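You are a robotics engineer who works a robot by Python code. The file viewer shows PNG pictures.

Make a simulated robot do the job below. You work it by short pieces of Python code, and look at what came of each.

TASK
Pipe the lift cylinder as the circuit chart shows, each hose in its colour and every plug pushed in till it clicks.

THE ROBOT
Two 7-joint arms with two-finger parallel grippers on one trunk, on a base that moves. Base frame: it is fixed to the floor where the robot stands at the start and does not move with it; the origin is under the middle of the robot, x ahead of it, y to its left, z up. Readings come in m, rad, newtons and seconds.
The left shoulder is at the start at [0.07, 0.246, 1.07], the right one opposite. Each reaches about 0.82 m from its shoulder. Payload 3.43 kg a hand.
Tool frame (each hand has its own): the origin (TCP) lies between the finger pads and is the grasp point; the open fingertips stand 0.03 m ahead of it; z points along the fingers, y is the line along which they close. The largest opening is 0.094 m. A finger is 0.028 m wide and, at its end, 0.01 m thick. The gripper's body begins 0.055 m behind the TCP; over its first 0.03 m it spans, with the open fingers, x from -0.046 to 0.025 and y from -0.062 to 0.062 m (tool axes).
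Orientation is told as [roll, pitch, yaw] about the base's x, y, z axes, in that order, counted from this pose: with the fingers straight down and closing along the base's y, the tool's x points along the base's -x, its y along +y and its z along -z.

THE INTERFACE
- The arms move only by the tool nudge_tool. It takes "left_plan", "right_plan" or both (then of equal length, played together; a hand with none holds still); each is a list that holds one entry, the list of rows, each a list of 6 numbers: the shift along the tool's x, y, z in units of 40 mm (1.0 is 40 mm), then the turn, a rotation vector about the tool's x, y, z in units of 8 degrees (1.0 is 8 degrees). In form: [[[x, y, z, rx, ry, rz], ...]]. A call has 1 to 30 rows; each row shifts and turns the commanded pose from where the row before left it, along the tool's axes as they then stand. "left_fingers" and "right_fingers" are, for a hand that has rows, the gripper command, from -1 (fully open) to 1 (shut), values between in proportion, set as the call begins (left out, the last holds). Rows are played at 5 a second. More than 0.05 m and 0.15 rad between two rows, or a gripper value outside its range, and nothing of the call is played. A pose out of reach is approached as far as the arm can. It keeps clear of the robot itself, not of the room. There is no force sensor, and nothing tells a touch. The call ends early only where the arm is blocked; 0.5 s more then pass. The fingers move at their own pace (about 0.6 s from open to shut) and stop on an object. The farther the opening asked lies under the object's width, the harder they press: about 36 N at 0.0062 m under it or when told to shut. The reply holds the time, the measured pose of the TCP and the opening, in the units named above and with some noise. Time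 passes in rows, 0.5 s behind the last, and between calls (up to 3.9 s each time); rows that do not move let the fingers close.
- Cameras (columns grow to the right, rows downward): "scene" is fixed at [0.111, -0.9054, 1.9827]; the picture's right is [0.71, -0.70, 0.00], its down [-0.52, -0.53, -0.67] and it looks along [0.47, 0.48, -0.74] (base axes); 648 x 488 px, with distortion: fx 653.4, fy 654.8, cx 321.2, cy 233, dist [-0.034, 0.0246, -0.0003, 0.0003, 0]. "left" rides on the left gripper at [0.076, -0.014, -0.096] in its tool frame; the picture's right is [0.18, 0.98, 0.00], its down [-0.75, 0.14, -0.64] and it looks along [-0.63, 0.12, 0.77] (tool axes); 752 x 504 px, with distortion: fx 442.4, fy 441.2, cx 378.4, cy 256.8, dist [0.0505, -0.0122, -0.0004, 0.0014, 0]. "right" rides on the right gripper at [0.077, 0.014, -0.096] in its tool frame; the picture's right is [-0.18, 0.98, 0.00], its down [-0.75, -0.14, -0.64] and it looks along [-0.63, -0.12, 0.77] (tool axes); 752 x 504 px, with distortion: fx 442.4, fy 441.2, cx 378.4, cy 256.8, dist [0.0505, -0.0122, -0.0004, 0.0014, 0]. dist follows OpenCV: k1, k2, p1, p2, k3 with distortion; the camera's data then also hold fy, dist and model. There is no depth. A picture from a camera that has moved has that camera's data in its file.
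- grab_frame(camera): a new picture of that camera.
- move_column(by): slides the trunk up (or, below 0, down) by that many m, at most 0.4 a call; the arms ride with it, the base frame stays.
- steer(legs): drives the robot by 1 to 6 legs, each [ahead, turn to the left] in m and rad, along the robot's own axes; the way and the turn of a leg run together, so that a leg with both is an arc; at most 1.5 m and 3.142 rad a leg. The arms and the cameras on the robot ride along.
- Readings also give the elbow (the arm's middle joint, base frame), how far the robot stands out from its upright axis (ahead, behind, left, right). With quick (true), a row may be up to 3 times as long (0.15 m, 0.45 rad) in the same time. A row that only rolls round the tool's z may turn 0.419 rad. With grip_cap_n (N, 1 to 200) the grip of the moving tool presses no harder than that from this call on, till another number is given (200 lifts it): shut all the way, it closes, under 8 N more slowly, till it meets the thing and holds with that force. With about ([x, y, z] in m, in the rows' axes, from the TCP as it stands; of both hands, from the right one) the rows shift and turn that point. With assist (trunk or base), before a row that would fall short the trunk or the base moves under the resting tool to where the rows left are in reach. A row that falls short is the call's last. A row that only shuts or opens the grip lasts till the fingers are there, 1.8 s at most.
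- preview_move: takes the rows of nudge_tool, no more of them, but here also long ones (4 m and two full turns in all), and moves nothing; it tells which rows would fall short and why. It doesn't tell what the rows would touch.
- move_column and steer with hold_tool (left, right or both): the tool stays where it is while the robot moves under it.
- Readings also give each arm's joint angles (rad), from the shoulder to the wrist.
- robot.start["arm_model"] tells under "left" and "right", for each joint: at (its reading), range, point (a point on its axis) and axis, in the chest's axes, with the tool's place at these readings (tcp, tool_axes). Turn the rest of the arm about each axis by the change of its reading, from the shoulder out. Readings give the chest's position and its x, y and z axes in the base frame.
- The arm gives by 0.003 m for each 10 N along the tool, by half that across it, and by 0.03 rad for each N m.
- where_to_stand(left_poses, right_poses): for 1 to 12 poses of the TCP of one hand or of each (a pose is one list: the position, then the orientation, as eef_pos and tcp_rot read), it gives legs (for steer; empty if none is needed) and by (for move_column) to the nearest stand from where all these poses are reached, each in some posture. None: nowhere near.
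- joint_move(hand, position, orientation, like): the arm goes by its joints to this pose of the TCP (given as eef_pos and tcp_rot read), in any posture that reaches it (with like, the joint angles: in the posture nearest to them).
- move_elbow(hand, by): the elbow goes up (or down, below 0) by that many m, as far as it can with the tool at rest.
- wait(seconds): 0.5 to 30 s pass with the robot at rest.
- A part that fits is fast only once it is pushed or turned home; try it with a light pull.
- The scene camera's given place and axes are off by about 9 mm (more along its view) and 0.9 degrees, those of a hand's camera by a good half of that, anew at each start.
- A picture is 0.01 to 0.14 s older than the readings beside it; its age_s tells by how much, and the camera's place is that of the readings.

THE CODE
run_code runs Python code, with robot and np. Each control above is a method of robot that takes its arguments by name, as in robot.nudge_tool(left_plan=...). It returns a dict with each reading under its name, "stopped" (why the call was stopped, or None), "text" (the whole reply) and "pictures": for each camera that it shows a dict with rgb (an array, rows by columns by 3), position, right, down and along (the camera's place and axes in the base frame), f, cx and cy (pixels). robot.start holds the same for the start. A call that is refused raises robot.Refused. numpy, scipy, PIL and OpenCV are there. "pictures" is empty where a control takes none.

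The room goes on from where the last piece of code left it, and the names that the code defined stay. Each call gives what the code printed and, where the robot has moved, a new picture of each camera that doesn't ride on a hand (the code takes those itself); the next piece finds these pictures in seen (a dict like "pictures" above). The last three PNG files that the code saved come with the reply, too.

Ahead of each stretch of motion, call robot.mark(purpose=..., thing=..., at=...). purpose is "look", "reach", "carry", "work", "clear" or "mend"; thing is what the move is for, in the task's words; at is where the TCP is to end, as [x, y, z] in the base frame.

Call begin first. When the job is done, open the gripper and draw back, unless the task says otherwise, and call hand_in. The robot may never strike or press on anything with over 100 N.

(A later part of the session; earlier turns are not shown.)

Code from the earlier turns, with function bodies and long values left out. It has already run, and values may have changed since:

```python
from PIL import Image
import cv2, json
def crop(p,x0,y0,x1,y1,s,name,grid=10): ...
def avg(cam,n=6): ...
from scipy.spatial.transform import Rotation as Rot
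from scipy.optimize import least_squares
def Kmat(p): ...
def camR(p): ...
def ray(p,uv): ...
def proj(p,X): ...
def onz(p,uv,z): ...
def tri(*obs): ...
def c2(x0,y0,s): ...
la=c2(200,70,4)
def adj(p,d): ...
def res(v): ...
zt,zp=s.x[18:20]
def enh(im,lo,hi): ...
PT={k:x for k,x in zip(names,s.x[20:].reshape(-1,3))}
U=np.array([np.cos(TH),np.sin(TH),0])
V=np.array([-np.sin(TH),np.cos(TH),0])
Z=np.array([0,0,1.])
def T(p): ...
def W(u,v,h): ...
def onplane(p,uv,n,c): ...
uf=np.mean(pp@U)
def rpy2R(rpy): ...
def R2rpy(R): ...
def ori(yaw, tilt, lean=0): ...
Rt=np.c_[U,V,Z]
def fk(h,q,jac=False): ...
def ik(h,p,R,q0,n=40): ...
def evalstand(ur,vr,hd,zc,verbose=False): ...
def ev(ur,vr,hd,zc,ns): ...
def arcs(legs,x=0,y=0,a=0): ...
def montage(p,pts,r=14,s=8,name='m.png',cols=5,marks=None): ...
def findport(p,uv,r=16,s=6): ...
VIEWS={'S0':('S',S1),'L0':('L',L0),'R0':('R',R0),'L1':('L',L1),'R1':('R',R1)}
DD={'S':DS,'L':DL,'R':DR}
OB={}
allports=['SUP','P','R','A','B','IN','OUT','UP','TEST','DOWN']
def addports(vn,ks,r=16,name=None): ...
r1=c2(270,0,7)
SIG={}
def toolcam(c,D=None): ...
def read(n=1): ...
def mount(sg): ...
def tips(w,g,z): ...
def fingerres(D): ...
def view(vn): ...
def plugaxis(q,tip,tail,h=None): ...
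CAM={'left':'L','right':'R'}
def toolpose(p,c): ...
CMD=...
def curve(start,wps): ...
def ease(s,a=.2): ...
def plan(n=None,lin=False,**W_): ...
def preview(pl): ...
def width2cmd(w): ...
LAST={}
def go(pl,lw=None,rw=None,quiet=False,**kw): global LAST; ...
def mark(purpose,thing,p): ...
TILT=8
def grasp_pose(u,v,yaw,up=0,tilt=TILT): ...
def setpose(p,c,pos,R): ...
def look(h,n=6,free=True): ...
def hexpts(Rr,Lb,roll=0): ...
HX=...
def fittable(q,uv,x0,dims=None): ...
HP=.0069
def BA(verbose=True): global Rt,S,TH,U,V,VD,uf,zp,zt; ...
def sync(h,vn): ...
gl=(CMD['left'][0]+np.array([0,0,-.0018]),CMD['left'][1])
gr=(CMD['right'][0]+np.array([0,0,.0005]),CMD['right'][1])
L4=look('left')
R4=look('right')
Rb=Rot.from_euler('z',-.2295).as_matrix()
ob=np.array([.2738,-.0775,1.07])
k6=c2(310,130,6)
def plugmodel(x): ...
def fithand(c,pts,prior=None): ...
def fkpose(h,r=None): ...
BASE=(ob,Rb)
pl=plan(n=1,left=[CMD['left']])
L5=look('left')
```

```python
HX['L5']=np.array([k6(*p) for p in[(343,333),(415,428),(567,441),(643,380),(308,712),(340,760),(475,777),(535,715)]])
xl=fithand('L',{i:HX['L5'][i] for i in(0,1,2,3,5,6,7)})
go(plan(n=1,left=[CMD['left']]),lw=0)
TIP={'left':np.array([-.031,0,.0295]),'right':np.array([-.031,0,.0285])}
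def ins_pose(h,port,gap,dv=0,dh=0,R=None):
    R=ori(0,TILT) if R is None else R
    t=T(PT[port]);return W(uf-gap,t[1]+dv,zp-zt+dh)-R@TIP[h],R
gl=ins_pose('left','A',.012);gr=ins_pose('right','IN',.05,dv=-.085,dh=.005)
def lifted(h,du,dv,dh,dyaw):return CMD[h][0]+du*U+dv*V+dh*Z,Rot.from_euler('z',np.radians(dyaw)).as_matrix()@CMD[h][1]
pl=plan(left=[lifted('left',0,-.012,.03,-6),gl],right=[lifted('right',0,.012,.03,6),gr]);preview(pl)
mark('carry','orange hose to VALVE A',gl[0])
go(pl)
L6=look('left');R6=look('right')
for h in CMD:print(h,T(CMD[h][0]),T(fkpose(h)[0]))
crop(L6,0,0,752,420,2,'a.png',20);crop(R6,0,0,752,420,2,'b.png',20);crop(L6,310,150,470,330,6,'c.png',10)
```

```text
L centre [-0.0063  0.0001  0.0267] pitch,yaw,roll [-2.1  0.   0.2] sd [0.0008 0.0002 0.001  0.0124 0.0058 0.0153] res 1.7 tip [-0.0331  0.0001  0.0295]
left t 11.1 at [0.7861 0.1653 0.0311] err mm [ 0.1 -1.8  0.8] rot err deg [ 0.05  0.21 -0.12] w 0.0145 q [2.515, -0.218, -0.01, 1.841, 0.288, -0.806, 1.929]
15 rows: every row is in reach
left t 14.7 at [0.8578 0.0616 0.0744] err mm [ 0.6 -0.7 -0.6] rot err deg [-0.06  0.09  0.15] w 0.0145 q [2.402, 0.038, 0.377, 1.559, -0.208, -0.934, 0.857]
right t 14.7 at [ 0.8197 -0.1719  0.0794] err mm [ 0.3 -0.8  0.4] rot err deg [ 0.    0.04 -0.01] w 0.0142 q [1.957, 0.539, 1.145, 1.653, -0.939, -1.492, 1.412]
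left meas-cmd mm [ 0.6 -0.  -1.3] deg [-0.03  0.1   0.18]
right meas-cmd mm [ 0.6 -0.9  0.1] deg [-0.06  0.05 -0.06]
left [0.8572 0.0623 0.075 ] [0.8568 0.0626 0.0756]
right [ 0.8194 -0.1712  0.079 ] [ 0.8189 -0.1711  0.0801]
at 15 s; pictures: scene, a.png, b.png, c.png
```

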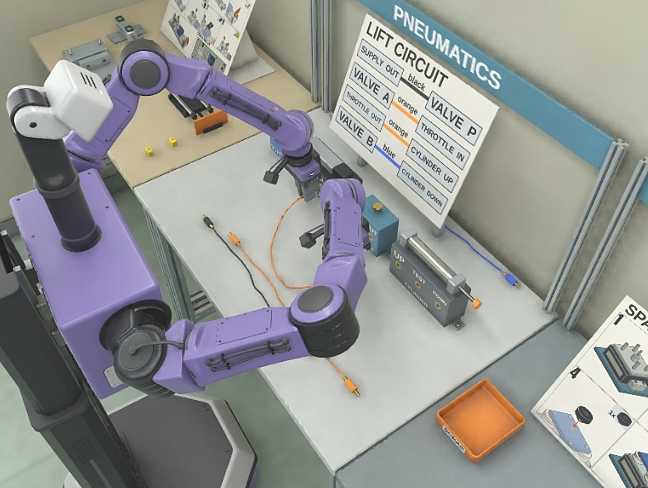

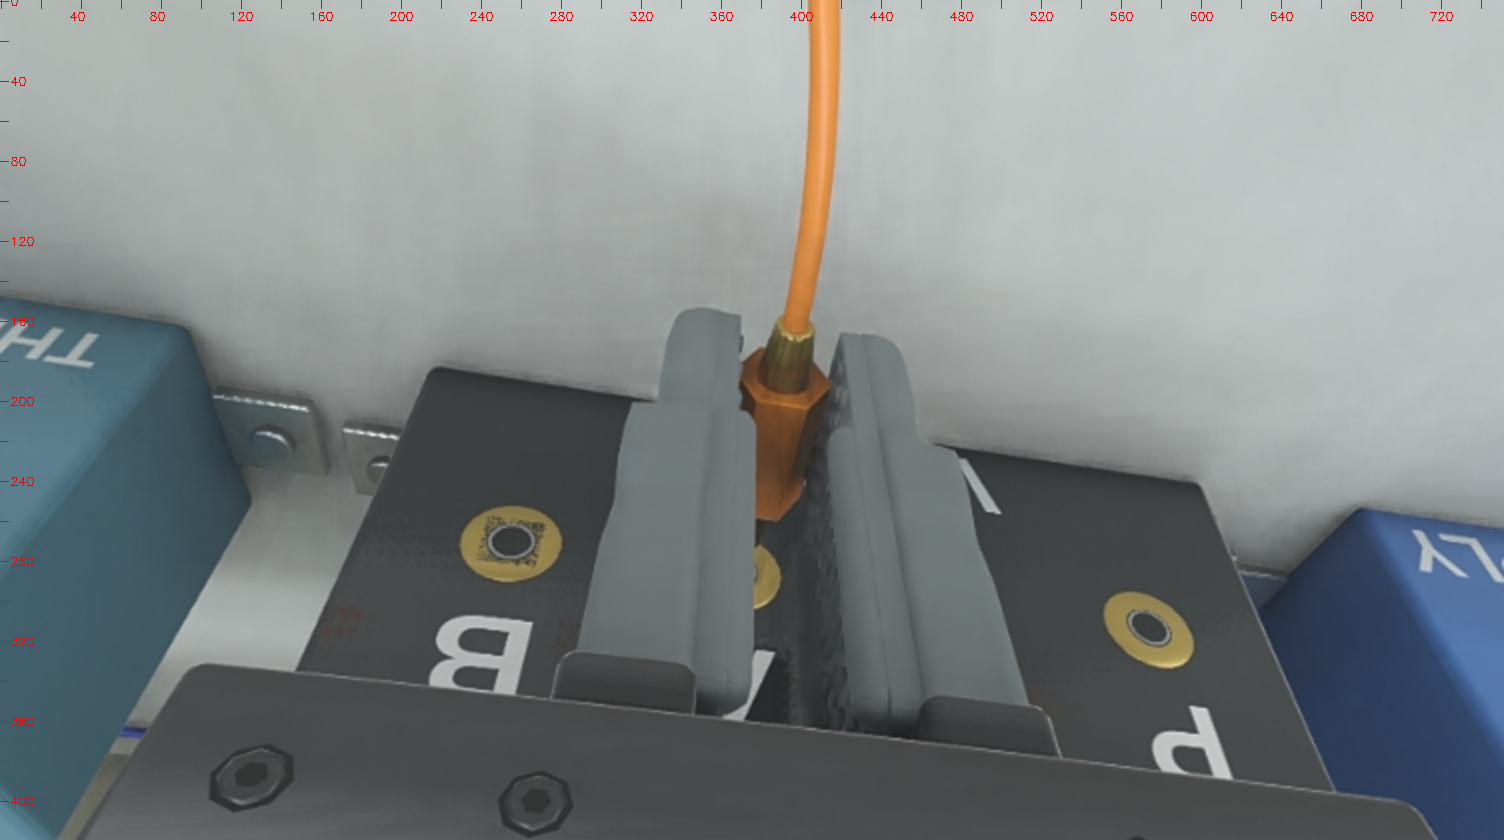

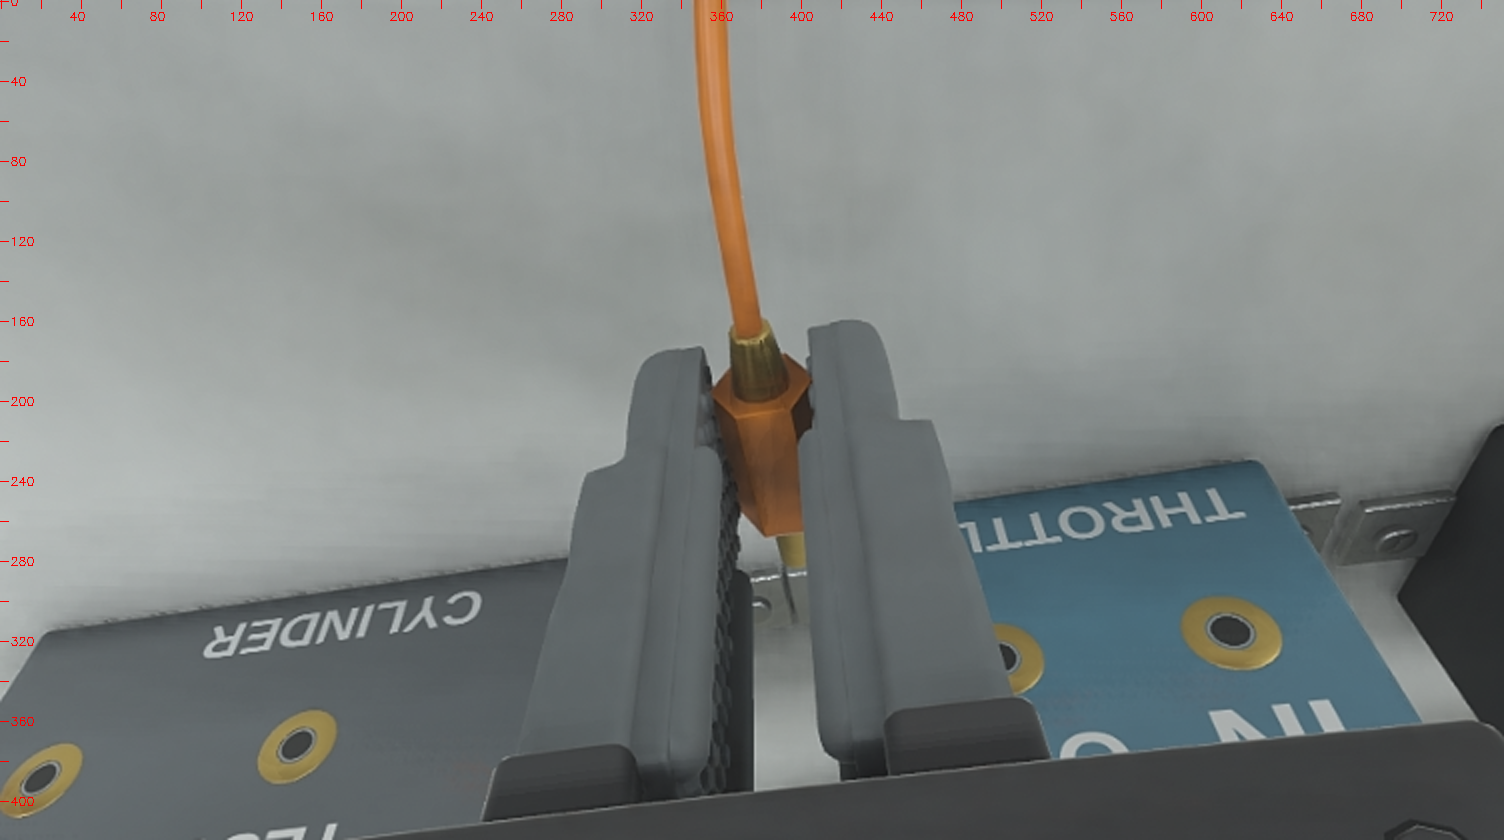

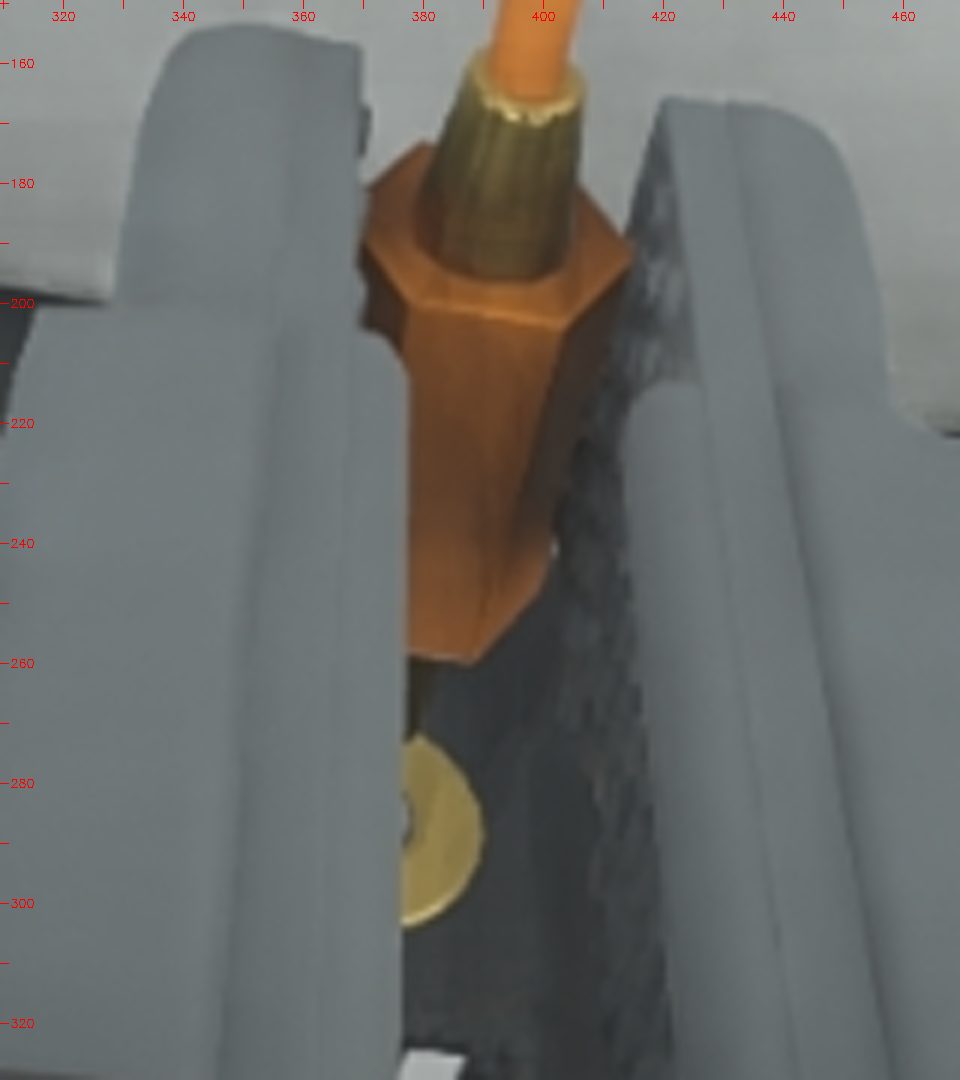

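```python
def finddisc(p,uv,r=22,s=4):
    im=cv2.copyMakeBorder(p['rgb'],60,60,60,60,cv2.BORDER_REPLICATE)
    M=np.array([[s,0,(r-uv[0]-60)*s],[0,s,(r-uv[1]-60)*s]],float)
    g=cv2.warpAffine(im,M,(2*r*s,2*r*s),flags=cv2.INTER_CUBIC).astype(float).mean(2);c=r*s
    lo=np.median(g[c-2*s:c+2*s,c-2*s:c+2*s]);m=(g<lo+22).astype(np.uint8);m=cv2.morphologyEx(m,cv2.MORPH_OPEN,cv2.getStructuringElement(cv2.MORPH_ELLIPSE,(4*s+1,4*s+1)))
    n,lab,st,ce=cv2.connectedComponentsWithStats(m);i=lab[c,c]
    if i==0 or st[i,4]>(30*s)**2:return None
    return np.array(uv)-r+ce[i]/s
def addclose(vn,ks,name=None):
    q=view(vn);d={}
    for k in ks:
        u0=proj(q,PT[k]);uv=finddisc(q,u0)
        if uv is None:print(k,'not found',u0);continue
        OB[(vn,k)]=uv;SIG[(vn,k)]=.4;d[k]=uv;print(vn,k,uv.round(1),(uv-u0).round(1))
    return montage(q,d,r=28,s=4,name=name,cols=4)
VIEWS['L6']=('L',L6);VIEWS['R6']=('R',R6)
Image.fromarray(np.vstack([addclose('L6',['B','P']),addclose('R6',['IN','UP','TEST'])])).save('a.png')
VIEWS['L5']=('L',L5)
BA(False)
print({k:VD[k] for k in('L6','R6')})
for k in allports:print(k,T(PT[k]),end='; ')
```

```text
L6 B [255.3 270.2] [-0.1 -2. ]
L6 P [574.1 313.2] [-1.8 -2.4]
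R6 IN [614.8 315. ] [-1.  -0.6]
UP not found [282.8625 355.5652]
R6 TEST [148.  372.1] [-1.6 -0.6]
cost 19.9 zt,zp,uf [0.8204 0.8704 0.9041] -9.76 sd [0.0008 0.0007 0.0016 0.0005]
S [ 0.0012  0.0045 -0.0126 -0.014  -0.0036  0.0004] sd [0.0042 0.0045 0.0034 0.0029 0.0027 0.0025]
L [-0.0017 -0.002  -0.0031 -0.0033 -0.0099  0.002 ] sd [0.0004 0.0004 0.0008 0.0022 0.002  0.0016]
R [-0.0032 -0.0031  0.0041  0.0141  0.0073  0.0008] sd [0.0004 0.0004 0.0007 0.002  0.0019 0.0015]
finger res [-0.2 -0.2  0.1 -0.1 -1.   0.6  0.8  0.1 -1.3  0.4  0.1  0.1 -0.5 -0.1  0.9 -0.2 -0.1]
{'L6': array([ 0.0002,  0.0005, -0.0003, -0.0004,  0.0002,  0.0002]), 'R6': array([ 0.0002,  0.0001,  0.0002, -0.    ,  0.0003, -0.0001])}
SUP [0.9041 0.2648 0.05  ]; P [0.9041 0.1507 0.05  ]; R [0.9041 0.1068 0.05  ]; A [0.9041 0.0627 0.05  ]; B [0.9041 0.0189 0.05  ]; IN [ 0.9041 -0.0859  0.05  ]; OUT [ 0.9041 -0.1339  0.05  ]; UP [ 0.9041 -0.2339  0.05  ]; TEST [ 0.9041 -0.3     0.05  ]; DOWN [ 0.9041 -0.3659  0.05  ];
at 15 s; pictures: a.png
```

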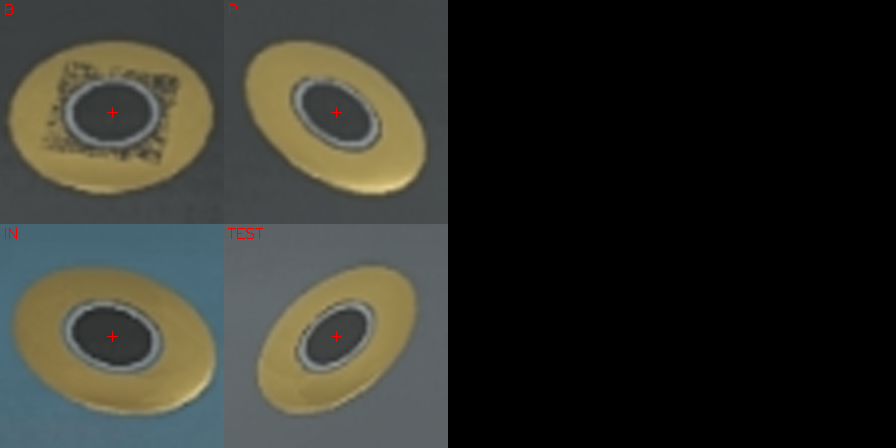

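```python
def vtool(vn):
    c,p=VIEWS[vn];return toolpose(adj(p,VD.get(vn,np.zeros(6))),c)
for vn,k,yw in(('L2','o1L',92),('L3','o1L',92),('L5','o1L',92),('R2','o1R',-89),('R3','o1R',-89)):
    x,e=fittable(view(vn),HX[vn],np.r_[T(PT[k])[:2],np.radians(yw)]);tp,tR=vtool(vn);cw=W(x[0],x[1],HP);d=np.cos(x[2])*U+np.sin(x[2])*V
    print(vn,x,round(e,1),'tool h',T(tp)[2].round(4),'centre in tool',tR.T@(cw-tp),'tip',tR.T@(cw+.027*d-tp))
k7=c2(310,150,6)
xl=fithand('L',{1:k7(409,307),2:k7(560,330),3:k7(634,250),6:k7(474,664)})
tp,tR=vtool('L6');print('tool',T(tp),'fk',T(fkpose('left')[0]))
for tip in([-.031,0,.0295],[-.0331,0,.0295]):print(T(tp+tR@np.array(tip)),T(PT['A']))
crop(R6,310,150,470,330,6,'c.png',10)
```

```text
L2 [0.785  0.1757 1.603  0.0079 0.0256] 1.1 tool h 0.0856 centre in tool [ 0.0024 -0.0036  0.0791] tip [-0.0243 -0.0041  0.0829]
L3 [0.7849 0.1758 1.6073 0.0078 0.0257] 1.8 tool h 0.0348 centre in tool [-0.0045  0.0008  0.0287] tip [-0.0313  0.0009  0.0324]
L5 [0.7871 0.1759 1.6315 0.0074 0.0271] 4.2 tool h 0.0311 centre in tool [-0.0061  0.0002  0.0252] tip [-0.0328  0.001   0.0289]
R2 [ 0.7962 -0.288  -1.556   0.0079  0.0258] 1.2 tool h 0.0868 centre in tool [0.002  0.0037 0.0804] tip [-0.0247  0.0035  0.0841]
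R3 [ 0.7963 -0.2879 -1.5511  0.0079  0.0259] 0.6 tool h 0.0319 centre in tool [-0.0044 -0.001   0.0258] tip [-0.0311 -0.0009  0.0295]
L centre [-0.0049 -0.0004  0.0248] pitch,yaw,roll [-1.1  1.  -0.2] sd [0.001  0.0003 0.0014 0.0174 0.0083 0.0227] res 1.0 tip [-0.0317  0.0001  0.028 ]
tool [0.8578 0.063  0.0746] fk [0.8568 0.063  0.0759]
[0.8926 0.0631 0.0496] [0.9041 0.0627 0.05  ]
[0.8947 0.0631 0.0499] [0.9041 0.0627 0.05  ]
at 15 s; pictures: c.png
```

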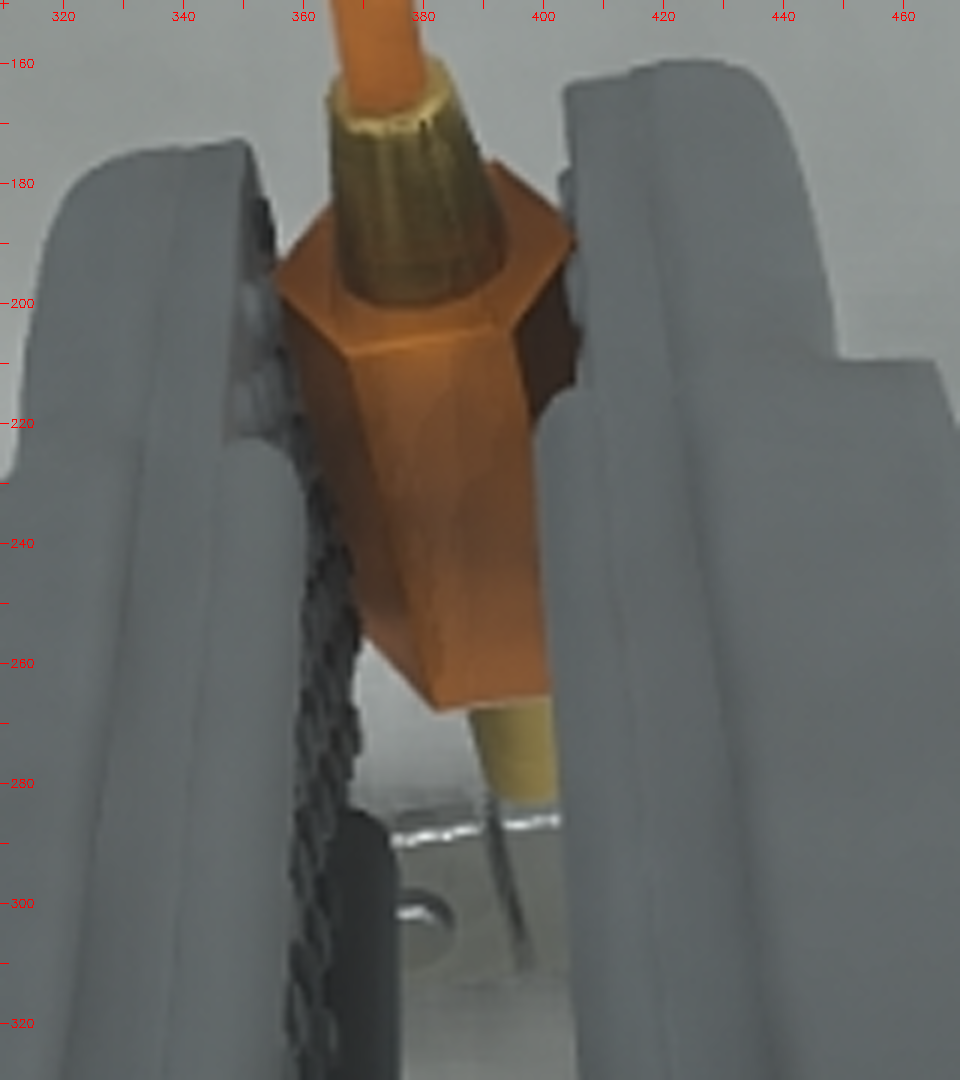

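```python
TIP['left']=np.array([-.0318,0,.0288]);TIP['right']=np.array([-.0311,0,.0293])
sync('left','L6');sync('right','R6')
def tipnow(h):return T(CMD[h][0]+CMD[h][1]@TIP[h])
REF={}
def setref(h):REF[h]=(fkpose(h)[0]-CMD[h][0])
def lag(h):
    e=(fkpose(h)[0]-CMD[h][0]-REF[h])@Rt*1000;print(h,'tip cmd',tipnow(h),'depth mm',round((tipnow(h)[0]-uf)*1000,1),'fk lag mm',e.round(1));return e
setref('left')
g1=ins_pose('left','A',.003);g2=ins_pose('left','A',-.005)
mark('work','orange plug into VALVE A',ins_pose('left','A',-.015)[0])
go(plan(n=4,left=[g1,g2]));lag('left')
L7=look('left');crop(L7,230,150,470,330,5,'c.png',10)
VIEWS['t']=('L',L7);q=view('t');del VIEWS['t']
for k in('B','P'):u0=proj(q,PT[k]);print(k,finddisc(q,u0)-u0)
```

```text
left t 15.9 at [0.8717 0.0621 0.0738] err mm [-1.9 -0.6 -0.3] rot err deg [ 0.17  0.26 -0.19] w 0.0145 q [2.356, 0.037, 0.379, 1.482, -0.194, -0.974, 0.838]
left tip cmd [0.9091 0.0627 0.05  ] depth mm 5.0 fk lag mm [-0.9  0.5 -0.8]
left meas-cmd mm [-1.9 -0.  -1.2] deg [ 0.13  0.29 -0.2 ]
B [-0.2878 -3.3165]
P [-0.1321 -2.9462]
at 16 s; pictures: scene, c.png
```

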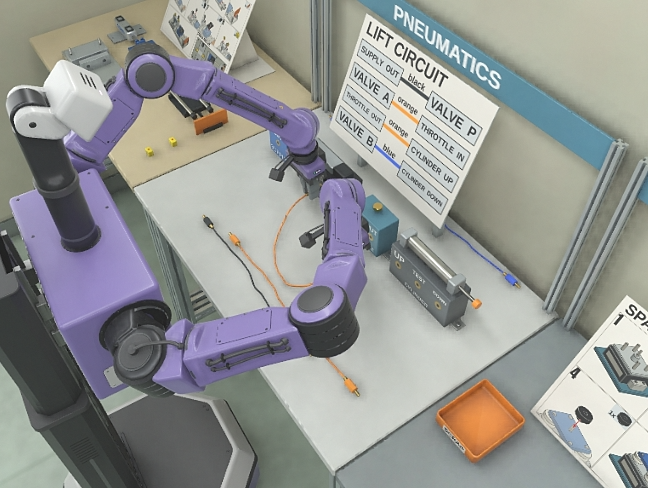

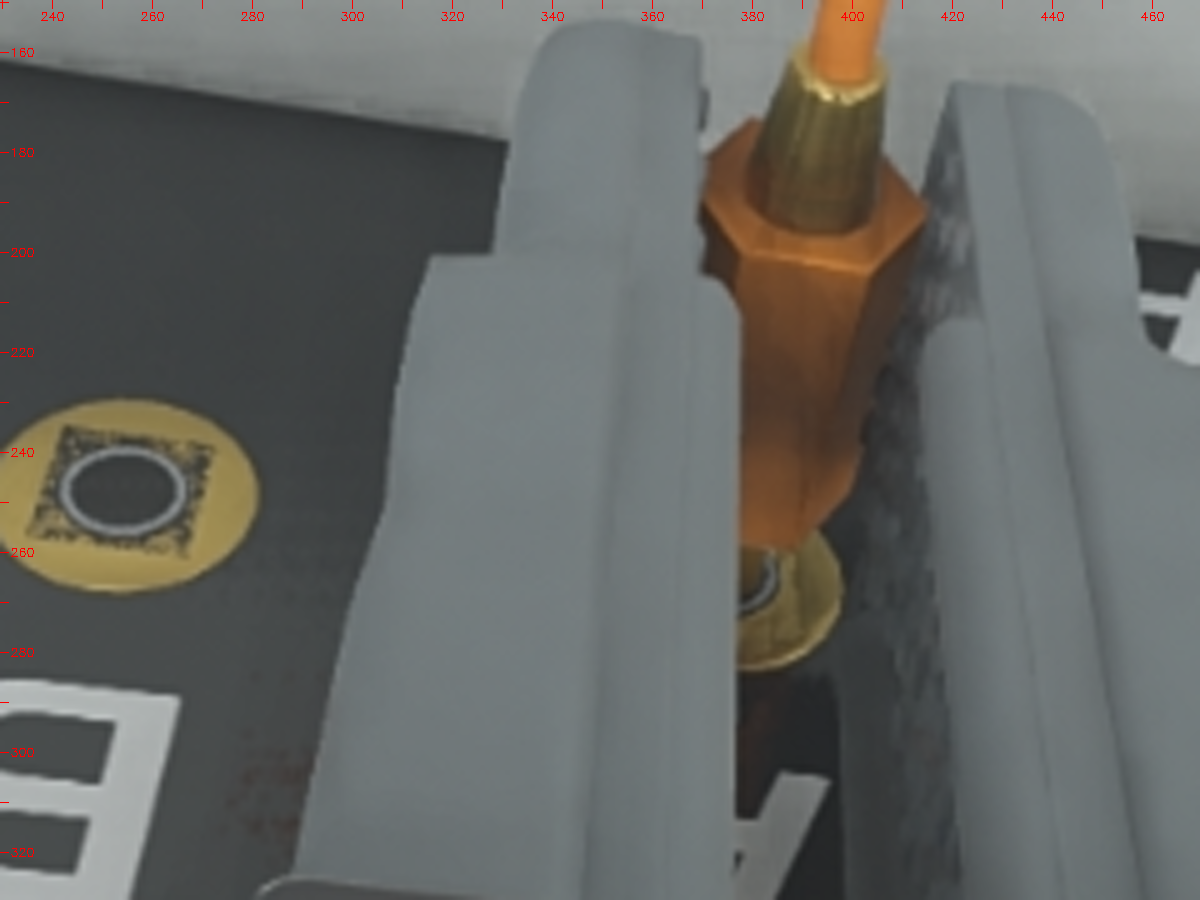

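```python
def locate(h,p,ks,verbose=True):
    c=CAM[h];q=adj(p,DD[c]);ob={}
    for k in ks:
        uv=finddisc(q,proj(q,PT[k]))
        if uv is not None:ob[k]=uv
    f=lambda e:np.r_[np.concatenate([(proj(adj(p,DD[c]+e),PT[k])-uv)/.3 for k,uv in ob.items()]+[[]]),e/np.array([.001]*3+[.0015]*3)]
    e=least_squares(f,np.zeros(6),x_scale=.001).x;tp,tR=toolpose(adj(p,e),c);t=T(tp+tR@TIP[h])
    if verbose:print(h,'seen',list(ob),'tip',t,'depth mm',round((t[0]-uf)*1000,1),'e mm',(e[:3]*1000).round(1))
    return tp,tR
locate('left',L6,['B','P']);locate('left',L7,['B','P'])
go(plan(n=3,left=[ins_pose('left','A',-.016)]));lag('left')
L8=look('left');locate('left',L8,['B','P']);crop(L8,230,150,470,330,5,'c.png',10)
```

```text
left seen ['B', 'P'] tip [0.8933 0.0631 0.0505] depth mm -10.8 e mm [ 0.2  0.5 -0.4]
left seen ['B', 'P'] tip [0.9079 0.0628 0.0495] depth mm 3.8 e mm [0.1 1.1 0.1]
left t 16.9 at [0.8799 0.0619 0.0743] err mm [-4.6 -0.8  0.2] rot err deg [ 0.17  0.84 -0.19] w 0.0145 q [2.321, 0.033, 0.382, 1.422, -0.173, -1.018, 0.831]
left tip cmd [0.9201 0.0627 0.05  ] depth mm 16.0 fk lag mm [-3.3  0.  -1.9]
left meas-cmd mm [-5.  -0.3 -0.7] deg [ 0.21  0.88 -0.17]
left seen ['B', 'P'] tip [0.9146 0.0629 0.0495] depth mm 10.6 e mm [ 0.4  0.5 -0.5]
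at 17 s; pictures: scene, c.png
```

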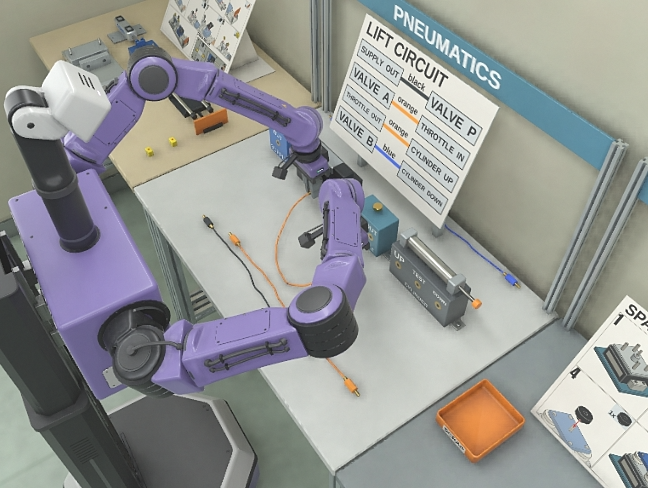

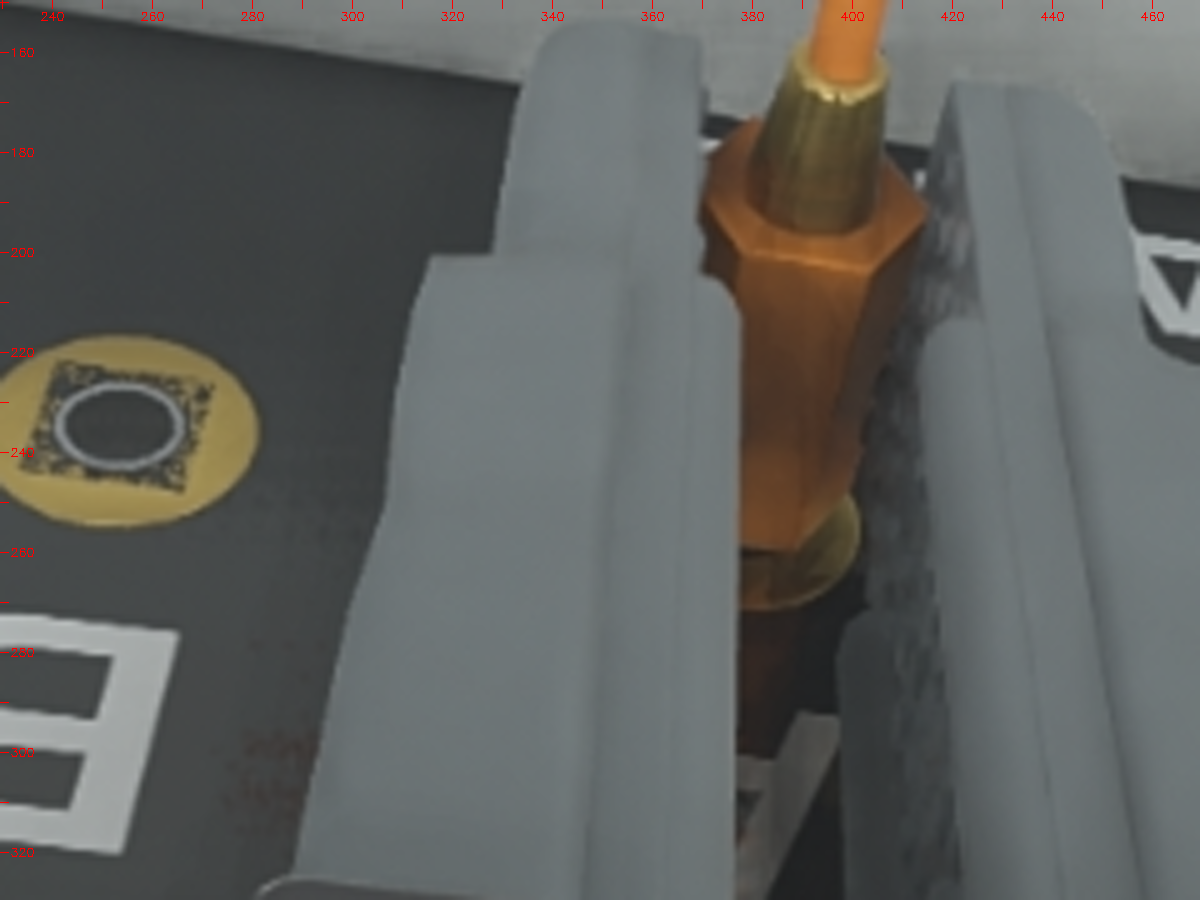

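```python
go(plan(n=2,left=[ins_pose('left','A',-.021)]));lag('left')
L9=look('left');locate('left',L9,['B','P']);crop(L9,230,150,470,330,5,'c.png',10)
```

```text
left t 17.6 at [0.8835 0.0619 0.0738] err mm [-6.1 -0.8 -0.3] rot err deg [ 0.29  1.01 -0.23] w 0.0145 q [2.306, 0.03, 0.382, 1.393, -0.164, -1.037, 0.829]
left tip cmd [0.9251 0.0627 0.05  ] depth mm 21.0 fk lag mm [-3.6  0.1 -1.8]
left meas-cmd mm [-6.6 -0.4 -0.8] deg [ 0.29  1.07 -0.22]
left seen ['B', 'P'] tip [0.9186 0.0629 0.0495] depth mm 14.5 e mm [ 0.5  1.1 -0.1]
at 18 s; pictures: scene, c.png
```

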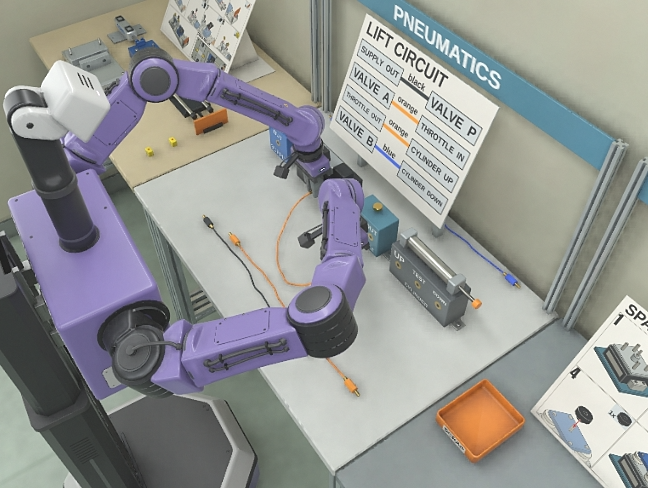

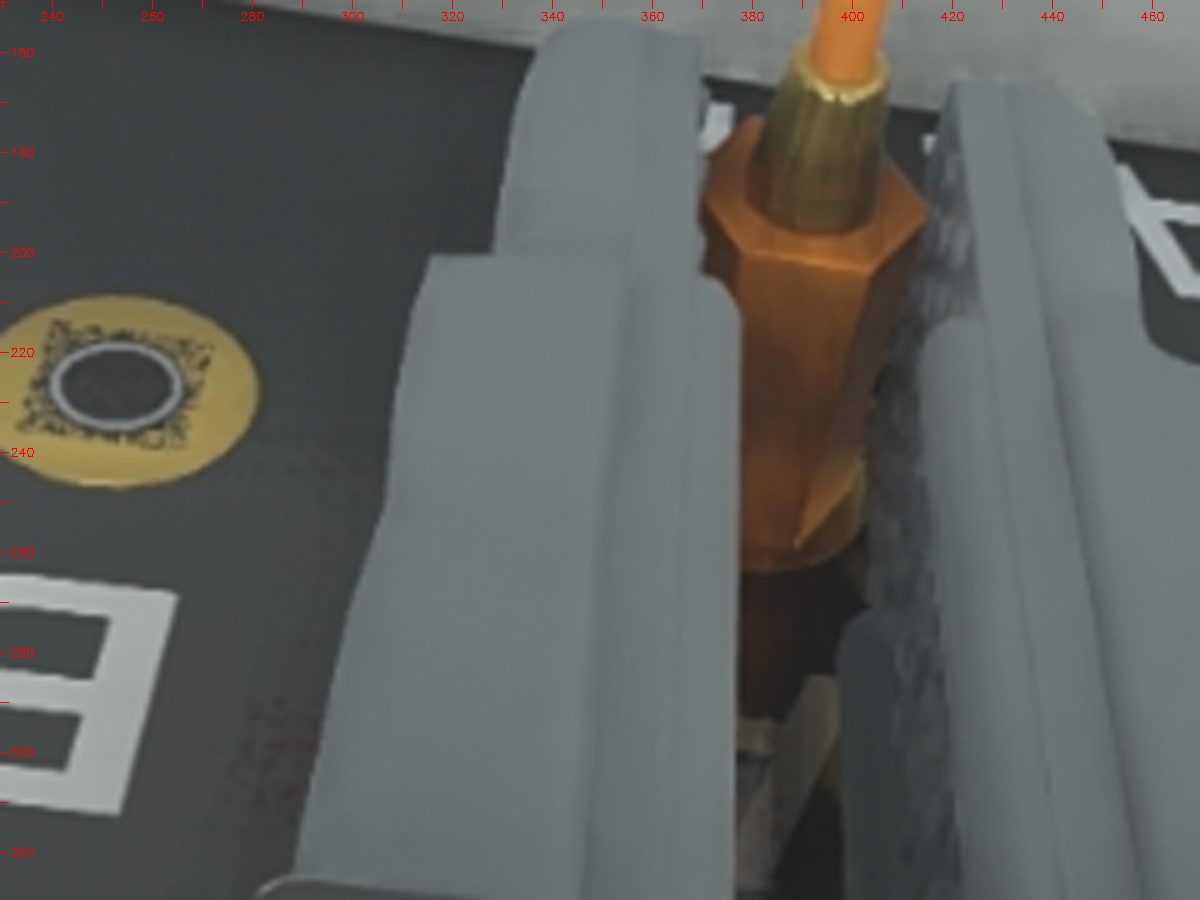

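```python
go(plan(n=2,left=[ins_pose('left','A',-.0235)]));lag('left')
L10=look('left');locate('left',L10,['B','P']);crop(L10,230,150,470,330,5,'c.png',10)
```

```text
left t 18.3 at [0.8836 0.0619 0.0739] err mm [-8.5 -0.8 -0.2] rot err deg [ 0.29  1.3  -0.4 ] w 0.0145 q [2.299, 0.03, 0.384, 1.382, -0.161, -1.045, 0.827]
left tip cmd [0.9276 0.0627 0.05  ] depth mm 23.5 fk lag mm [-4.7 -0.3 -2.1]
left meas-cmd mm [-8.7 -0.4 -0.5] deg [ 0.29  1.31 -0.32]
left seen ['B', 'P'] tip [0.9186 0.0629 0.0495] depth mm 14.5 e mm [ 0.6  0.8 -0.3]
at 18 s; pictures: scene, c.png
```

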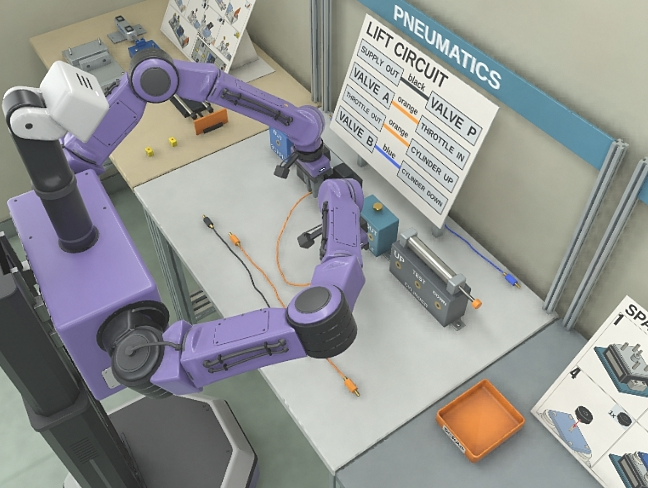

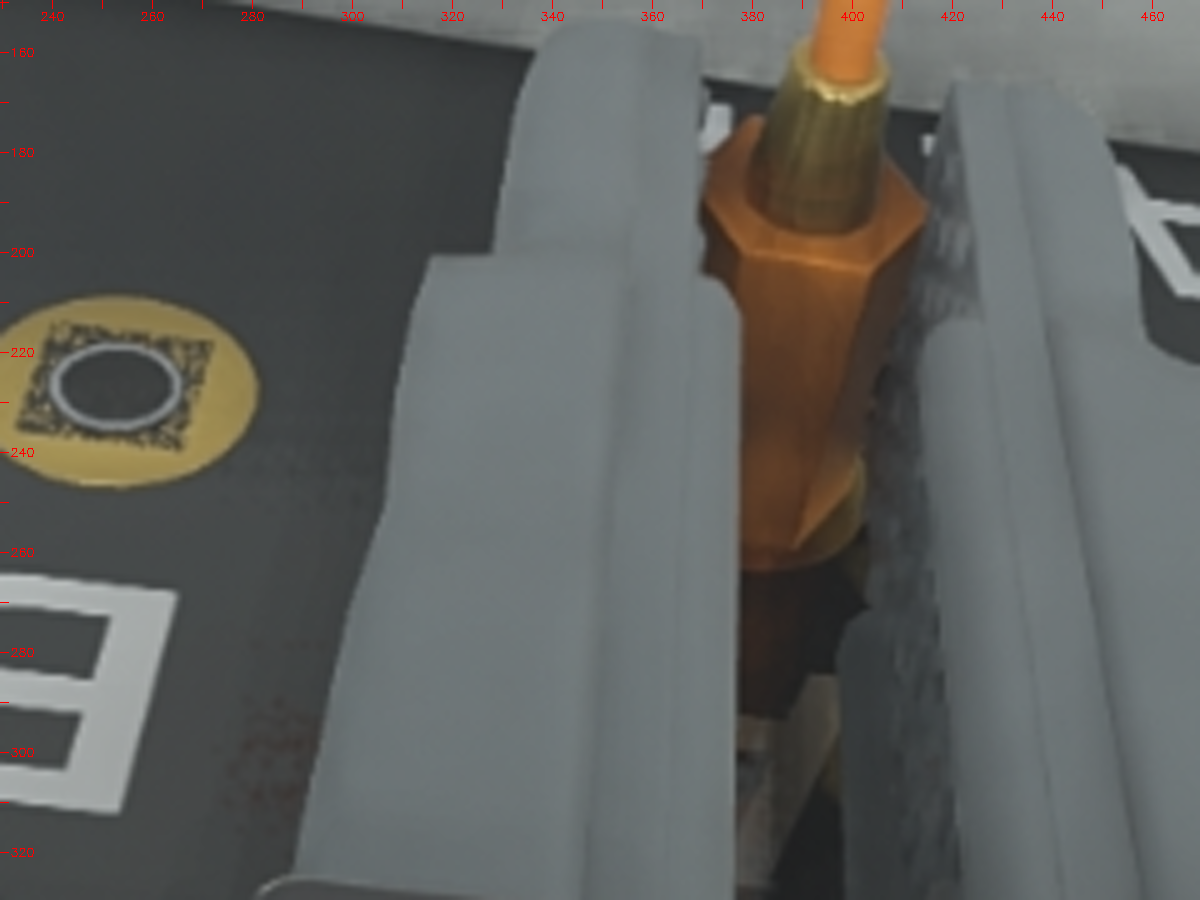

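```python
mark('work','light pull on plug in VALVE A',ins_pose('left','A',-.011)[0])
go(plan(n=3,left=[ins_pose('left','A',-.011)]));lag('left')
L11=look('left');locate('left',L11,['B','P']);crop(L11,230,150,470,330,5,'c.png',10)
```

```text
left t 19.2 at [0.8828 0.0628 0.0738] err mm [ 3.3  0.1 -0.3] rot err deg [ 0.11 -0.02 -0.08] w 0.0145 q [2.334, 0.03, 0.375, 1.438, -0.183, -0.988, 0.829]
left tip cmd [0.9151 0.0627 0.05  ] depth mm 11.0 fk lag mm [ 2.7  0.4 -0.4]
left meas-cmd mm [ 3.6  0.3 -0.6] deg [ 0.12 -0.   -0.05]
left seen ['B', 'P'] tip [0.9186 0.063  0.0496] depth mm 14.5 e mm [-0.   0.1 -0.1]
at 19 s; pictures: scene, c.png
```

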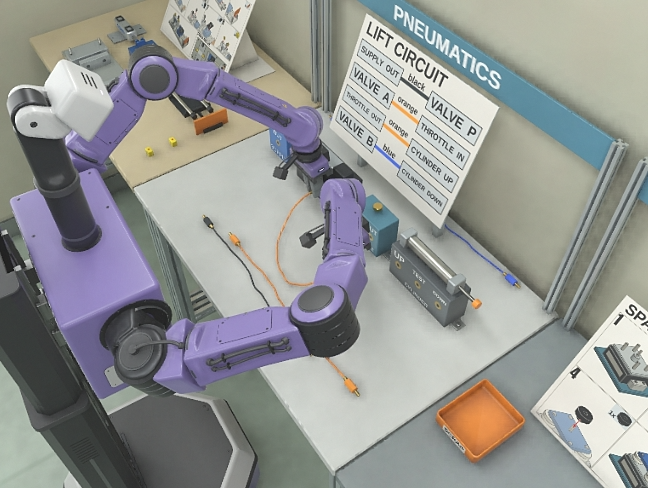

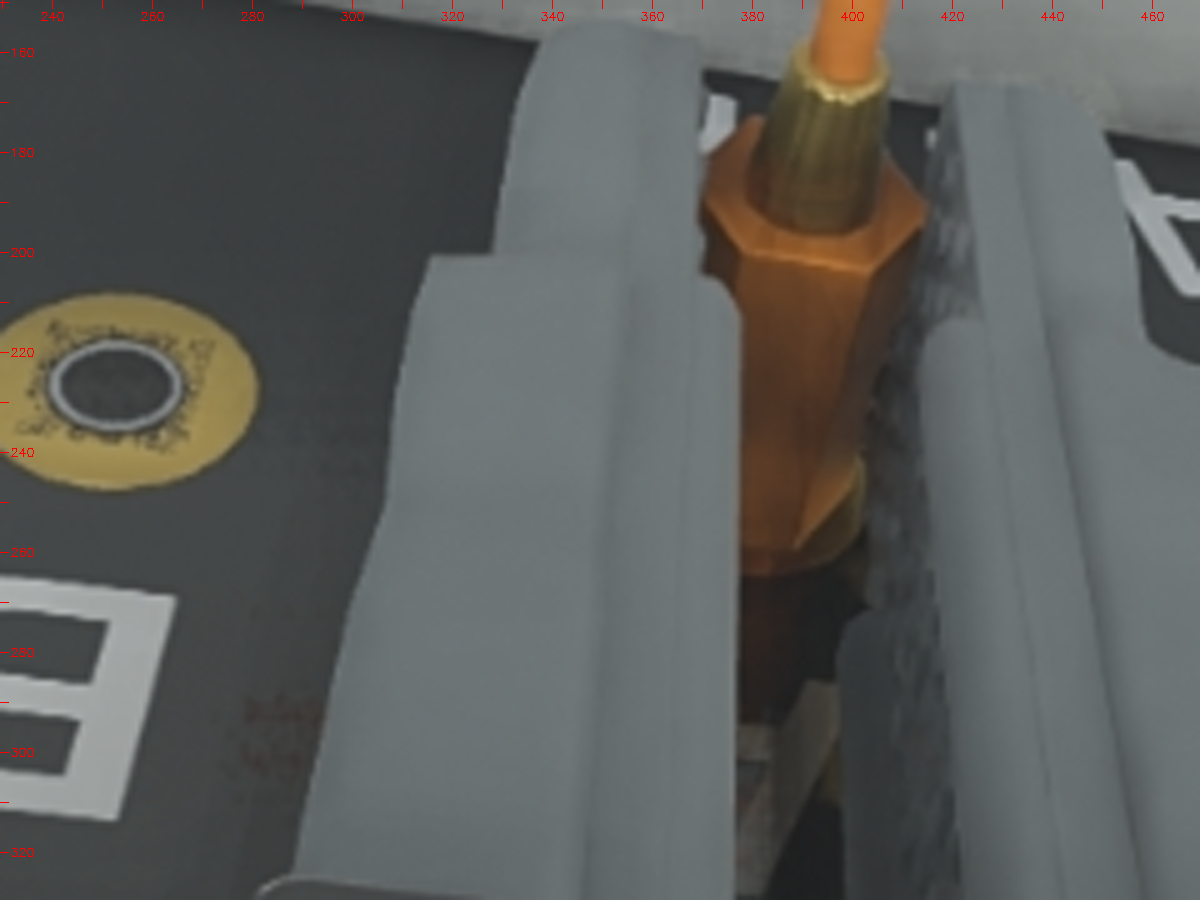

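```python
plugaxis(view('L0'),la(291,160),la(94,97));plugaxis(view('R1'),r1(103,680),r1(440,601));print(T(PT['o2L']),T(PT['o2R']))
g0=ins_pose('left','A',-.0145)
mark('clear','plug in VALVE A',g0[0])
go(plan(n=2,left=[g0]),lw=.034)
gl=grasp_pose(.660,.0696,88,.05);gr=ins_pose('right','IN',.010)
pl=plan(left=[lifted('left',-.008,0,.03,0),lifted('left',-.09,.02,.05,35),gl],right=[gr]);preview(pl)
mark('carry','orange hose to THROTTLE IN',gr[0])
go(pl)
L12=look('left');R12=look('right');setref('right')
crop(L12,0,0,752,420,2,'a.png',20);crop(R12,0,0,752,420,2,'b.png',20);crop(R12,310,150,470,330,6,'c.png',10)
```

```text
tip [0.6588 0.0974 0.0069] tail [0.6601 0.0466 0.0069] len 0.0508 yaw 91.5
tip [ 0.6589 -0.4217  0.0069] tail [ 0.6597 -0.3709  0.0069] len 0.0507 yaw -91.0
[0.66   0.0695 0.0069] [ 0.6596 -0.3946  0.0069]
left t 20.0 at [0.8835 0.0615 0.0746] err mm [ 0.4 -1.1  0.5] rot err deg [ 0.11 -0.14 -0.08] w 0.0344 q [2.33, 0.028, 0.375, 1.429, -0.18, -0.995, 0.827]
19 rows: every row is in reach
left t 24.2 at [0.6602 0.0603 0.082 ] err mm [ 0.5 -1.3 -0.7] rot err deg [ 0.25 -0.07 -0.21] w 0.0344 q [2.892, -0.168, 0.459, 2.19, 0.086, -0.846, 2.403]
right t 24.2 at [ 0.8564 -0.0868  0.0736] err mm [-2.8 -0.9 -1.1] rot err deg [-0.11  0.04 -0.05] w 0.0142 q [1.873, 0.23, 1.185, 1.33, -0.881, -1.511, 1.415]
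left meas-cmd mm [ 0.3 -0.9 -0.9] deg [ 0.2  -0.01 -0.12]
right meas-cmd mm [-2.9 -1.  -1. ] deg [-0.07  0.07 -0.11]
at 24 s; pictures: scene, a.png, b.png, c.png
```

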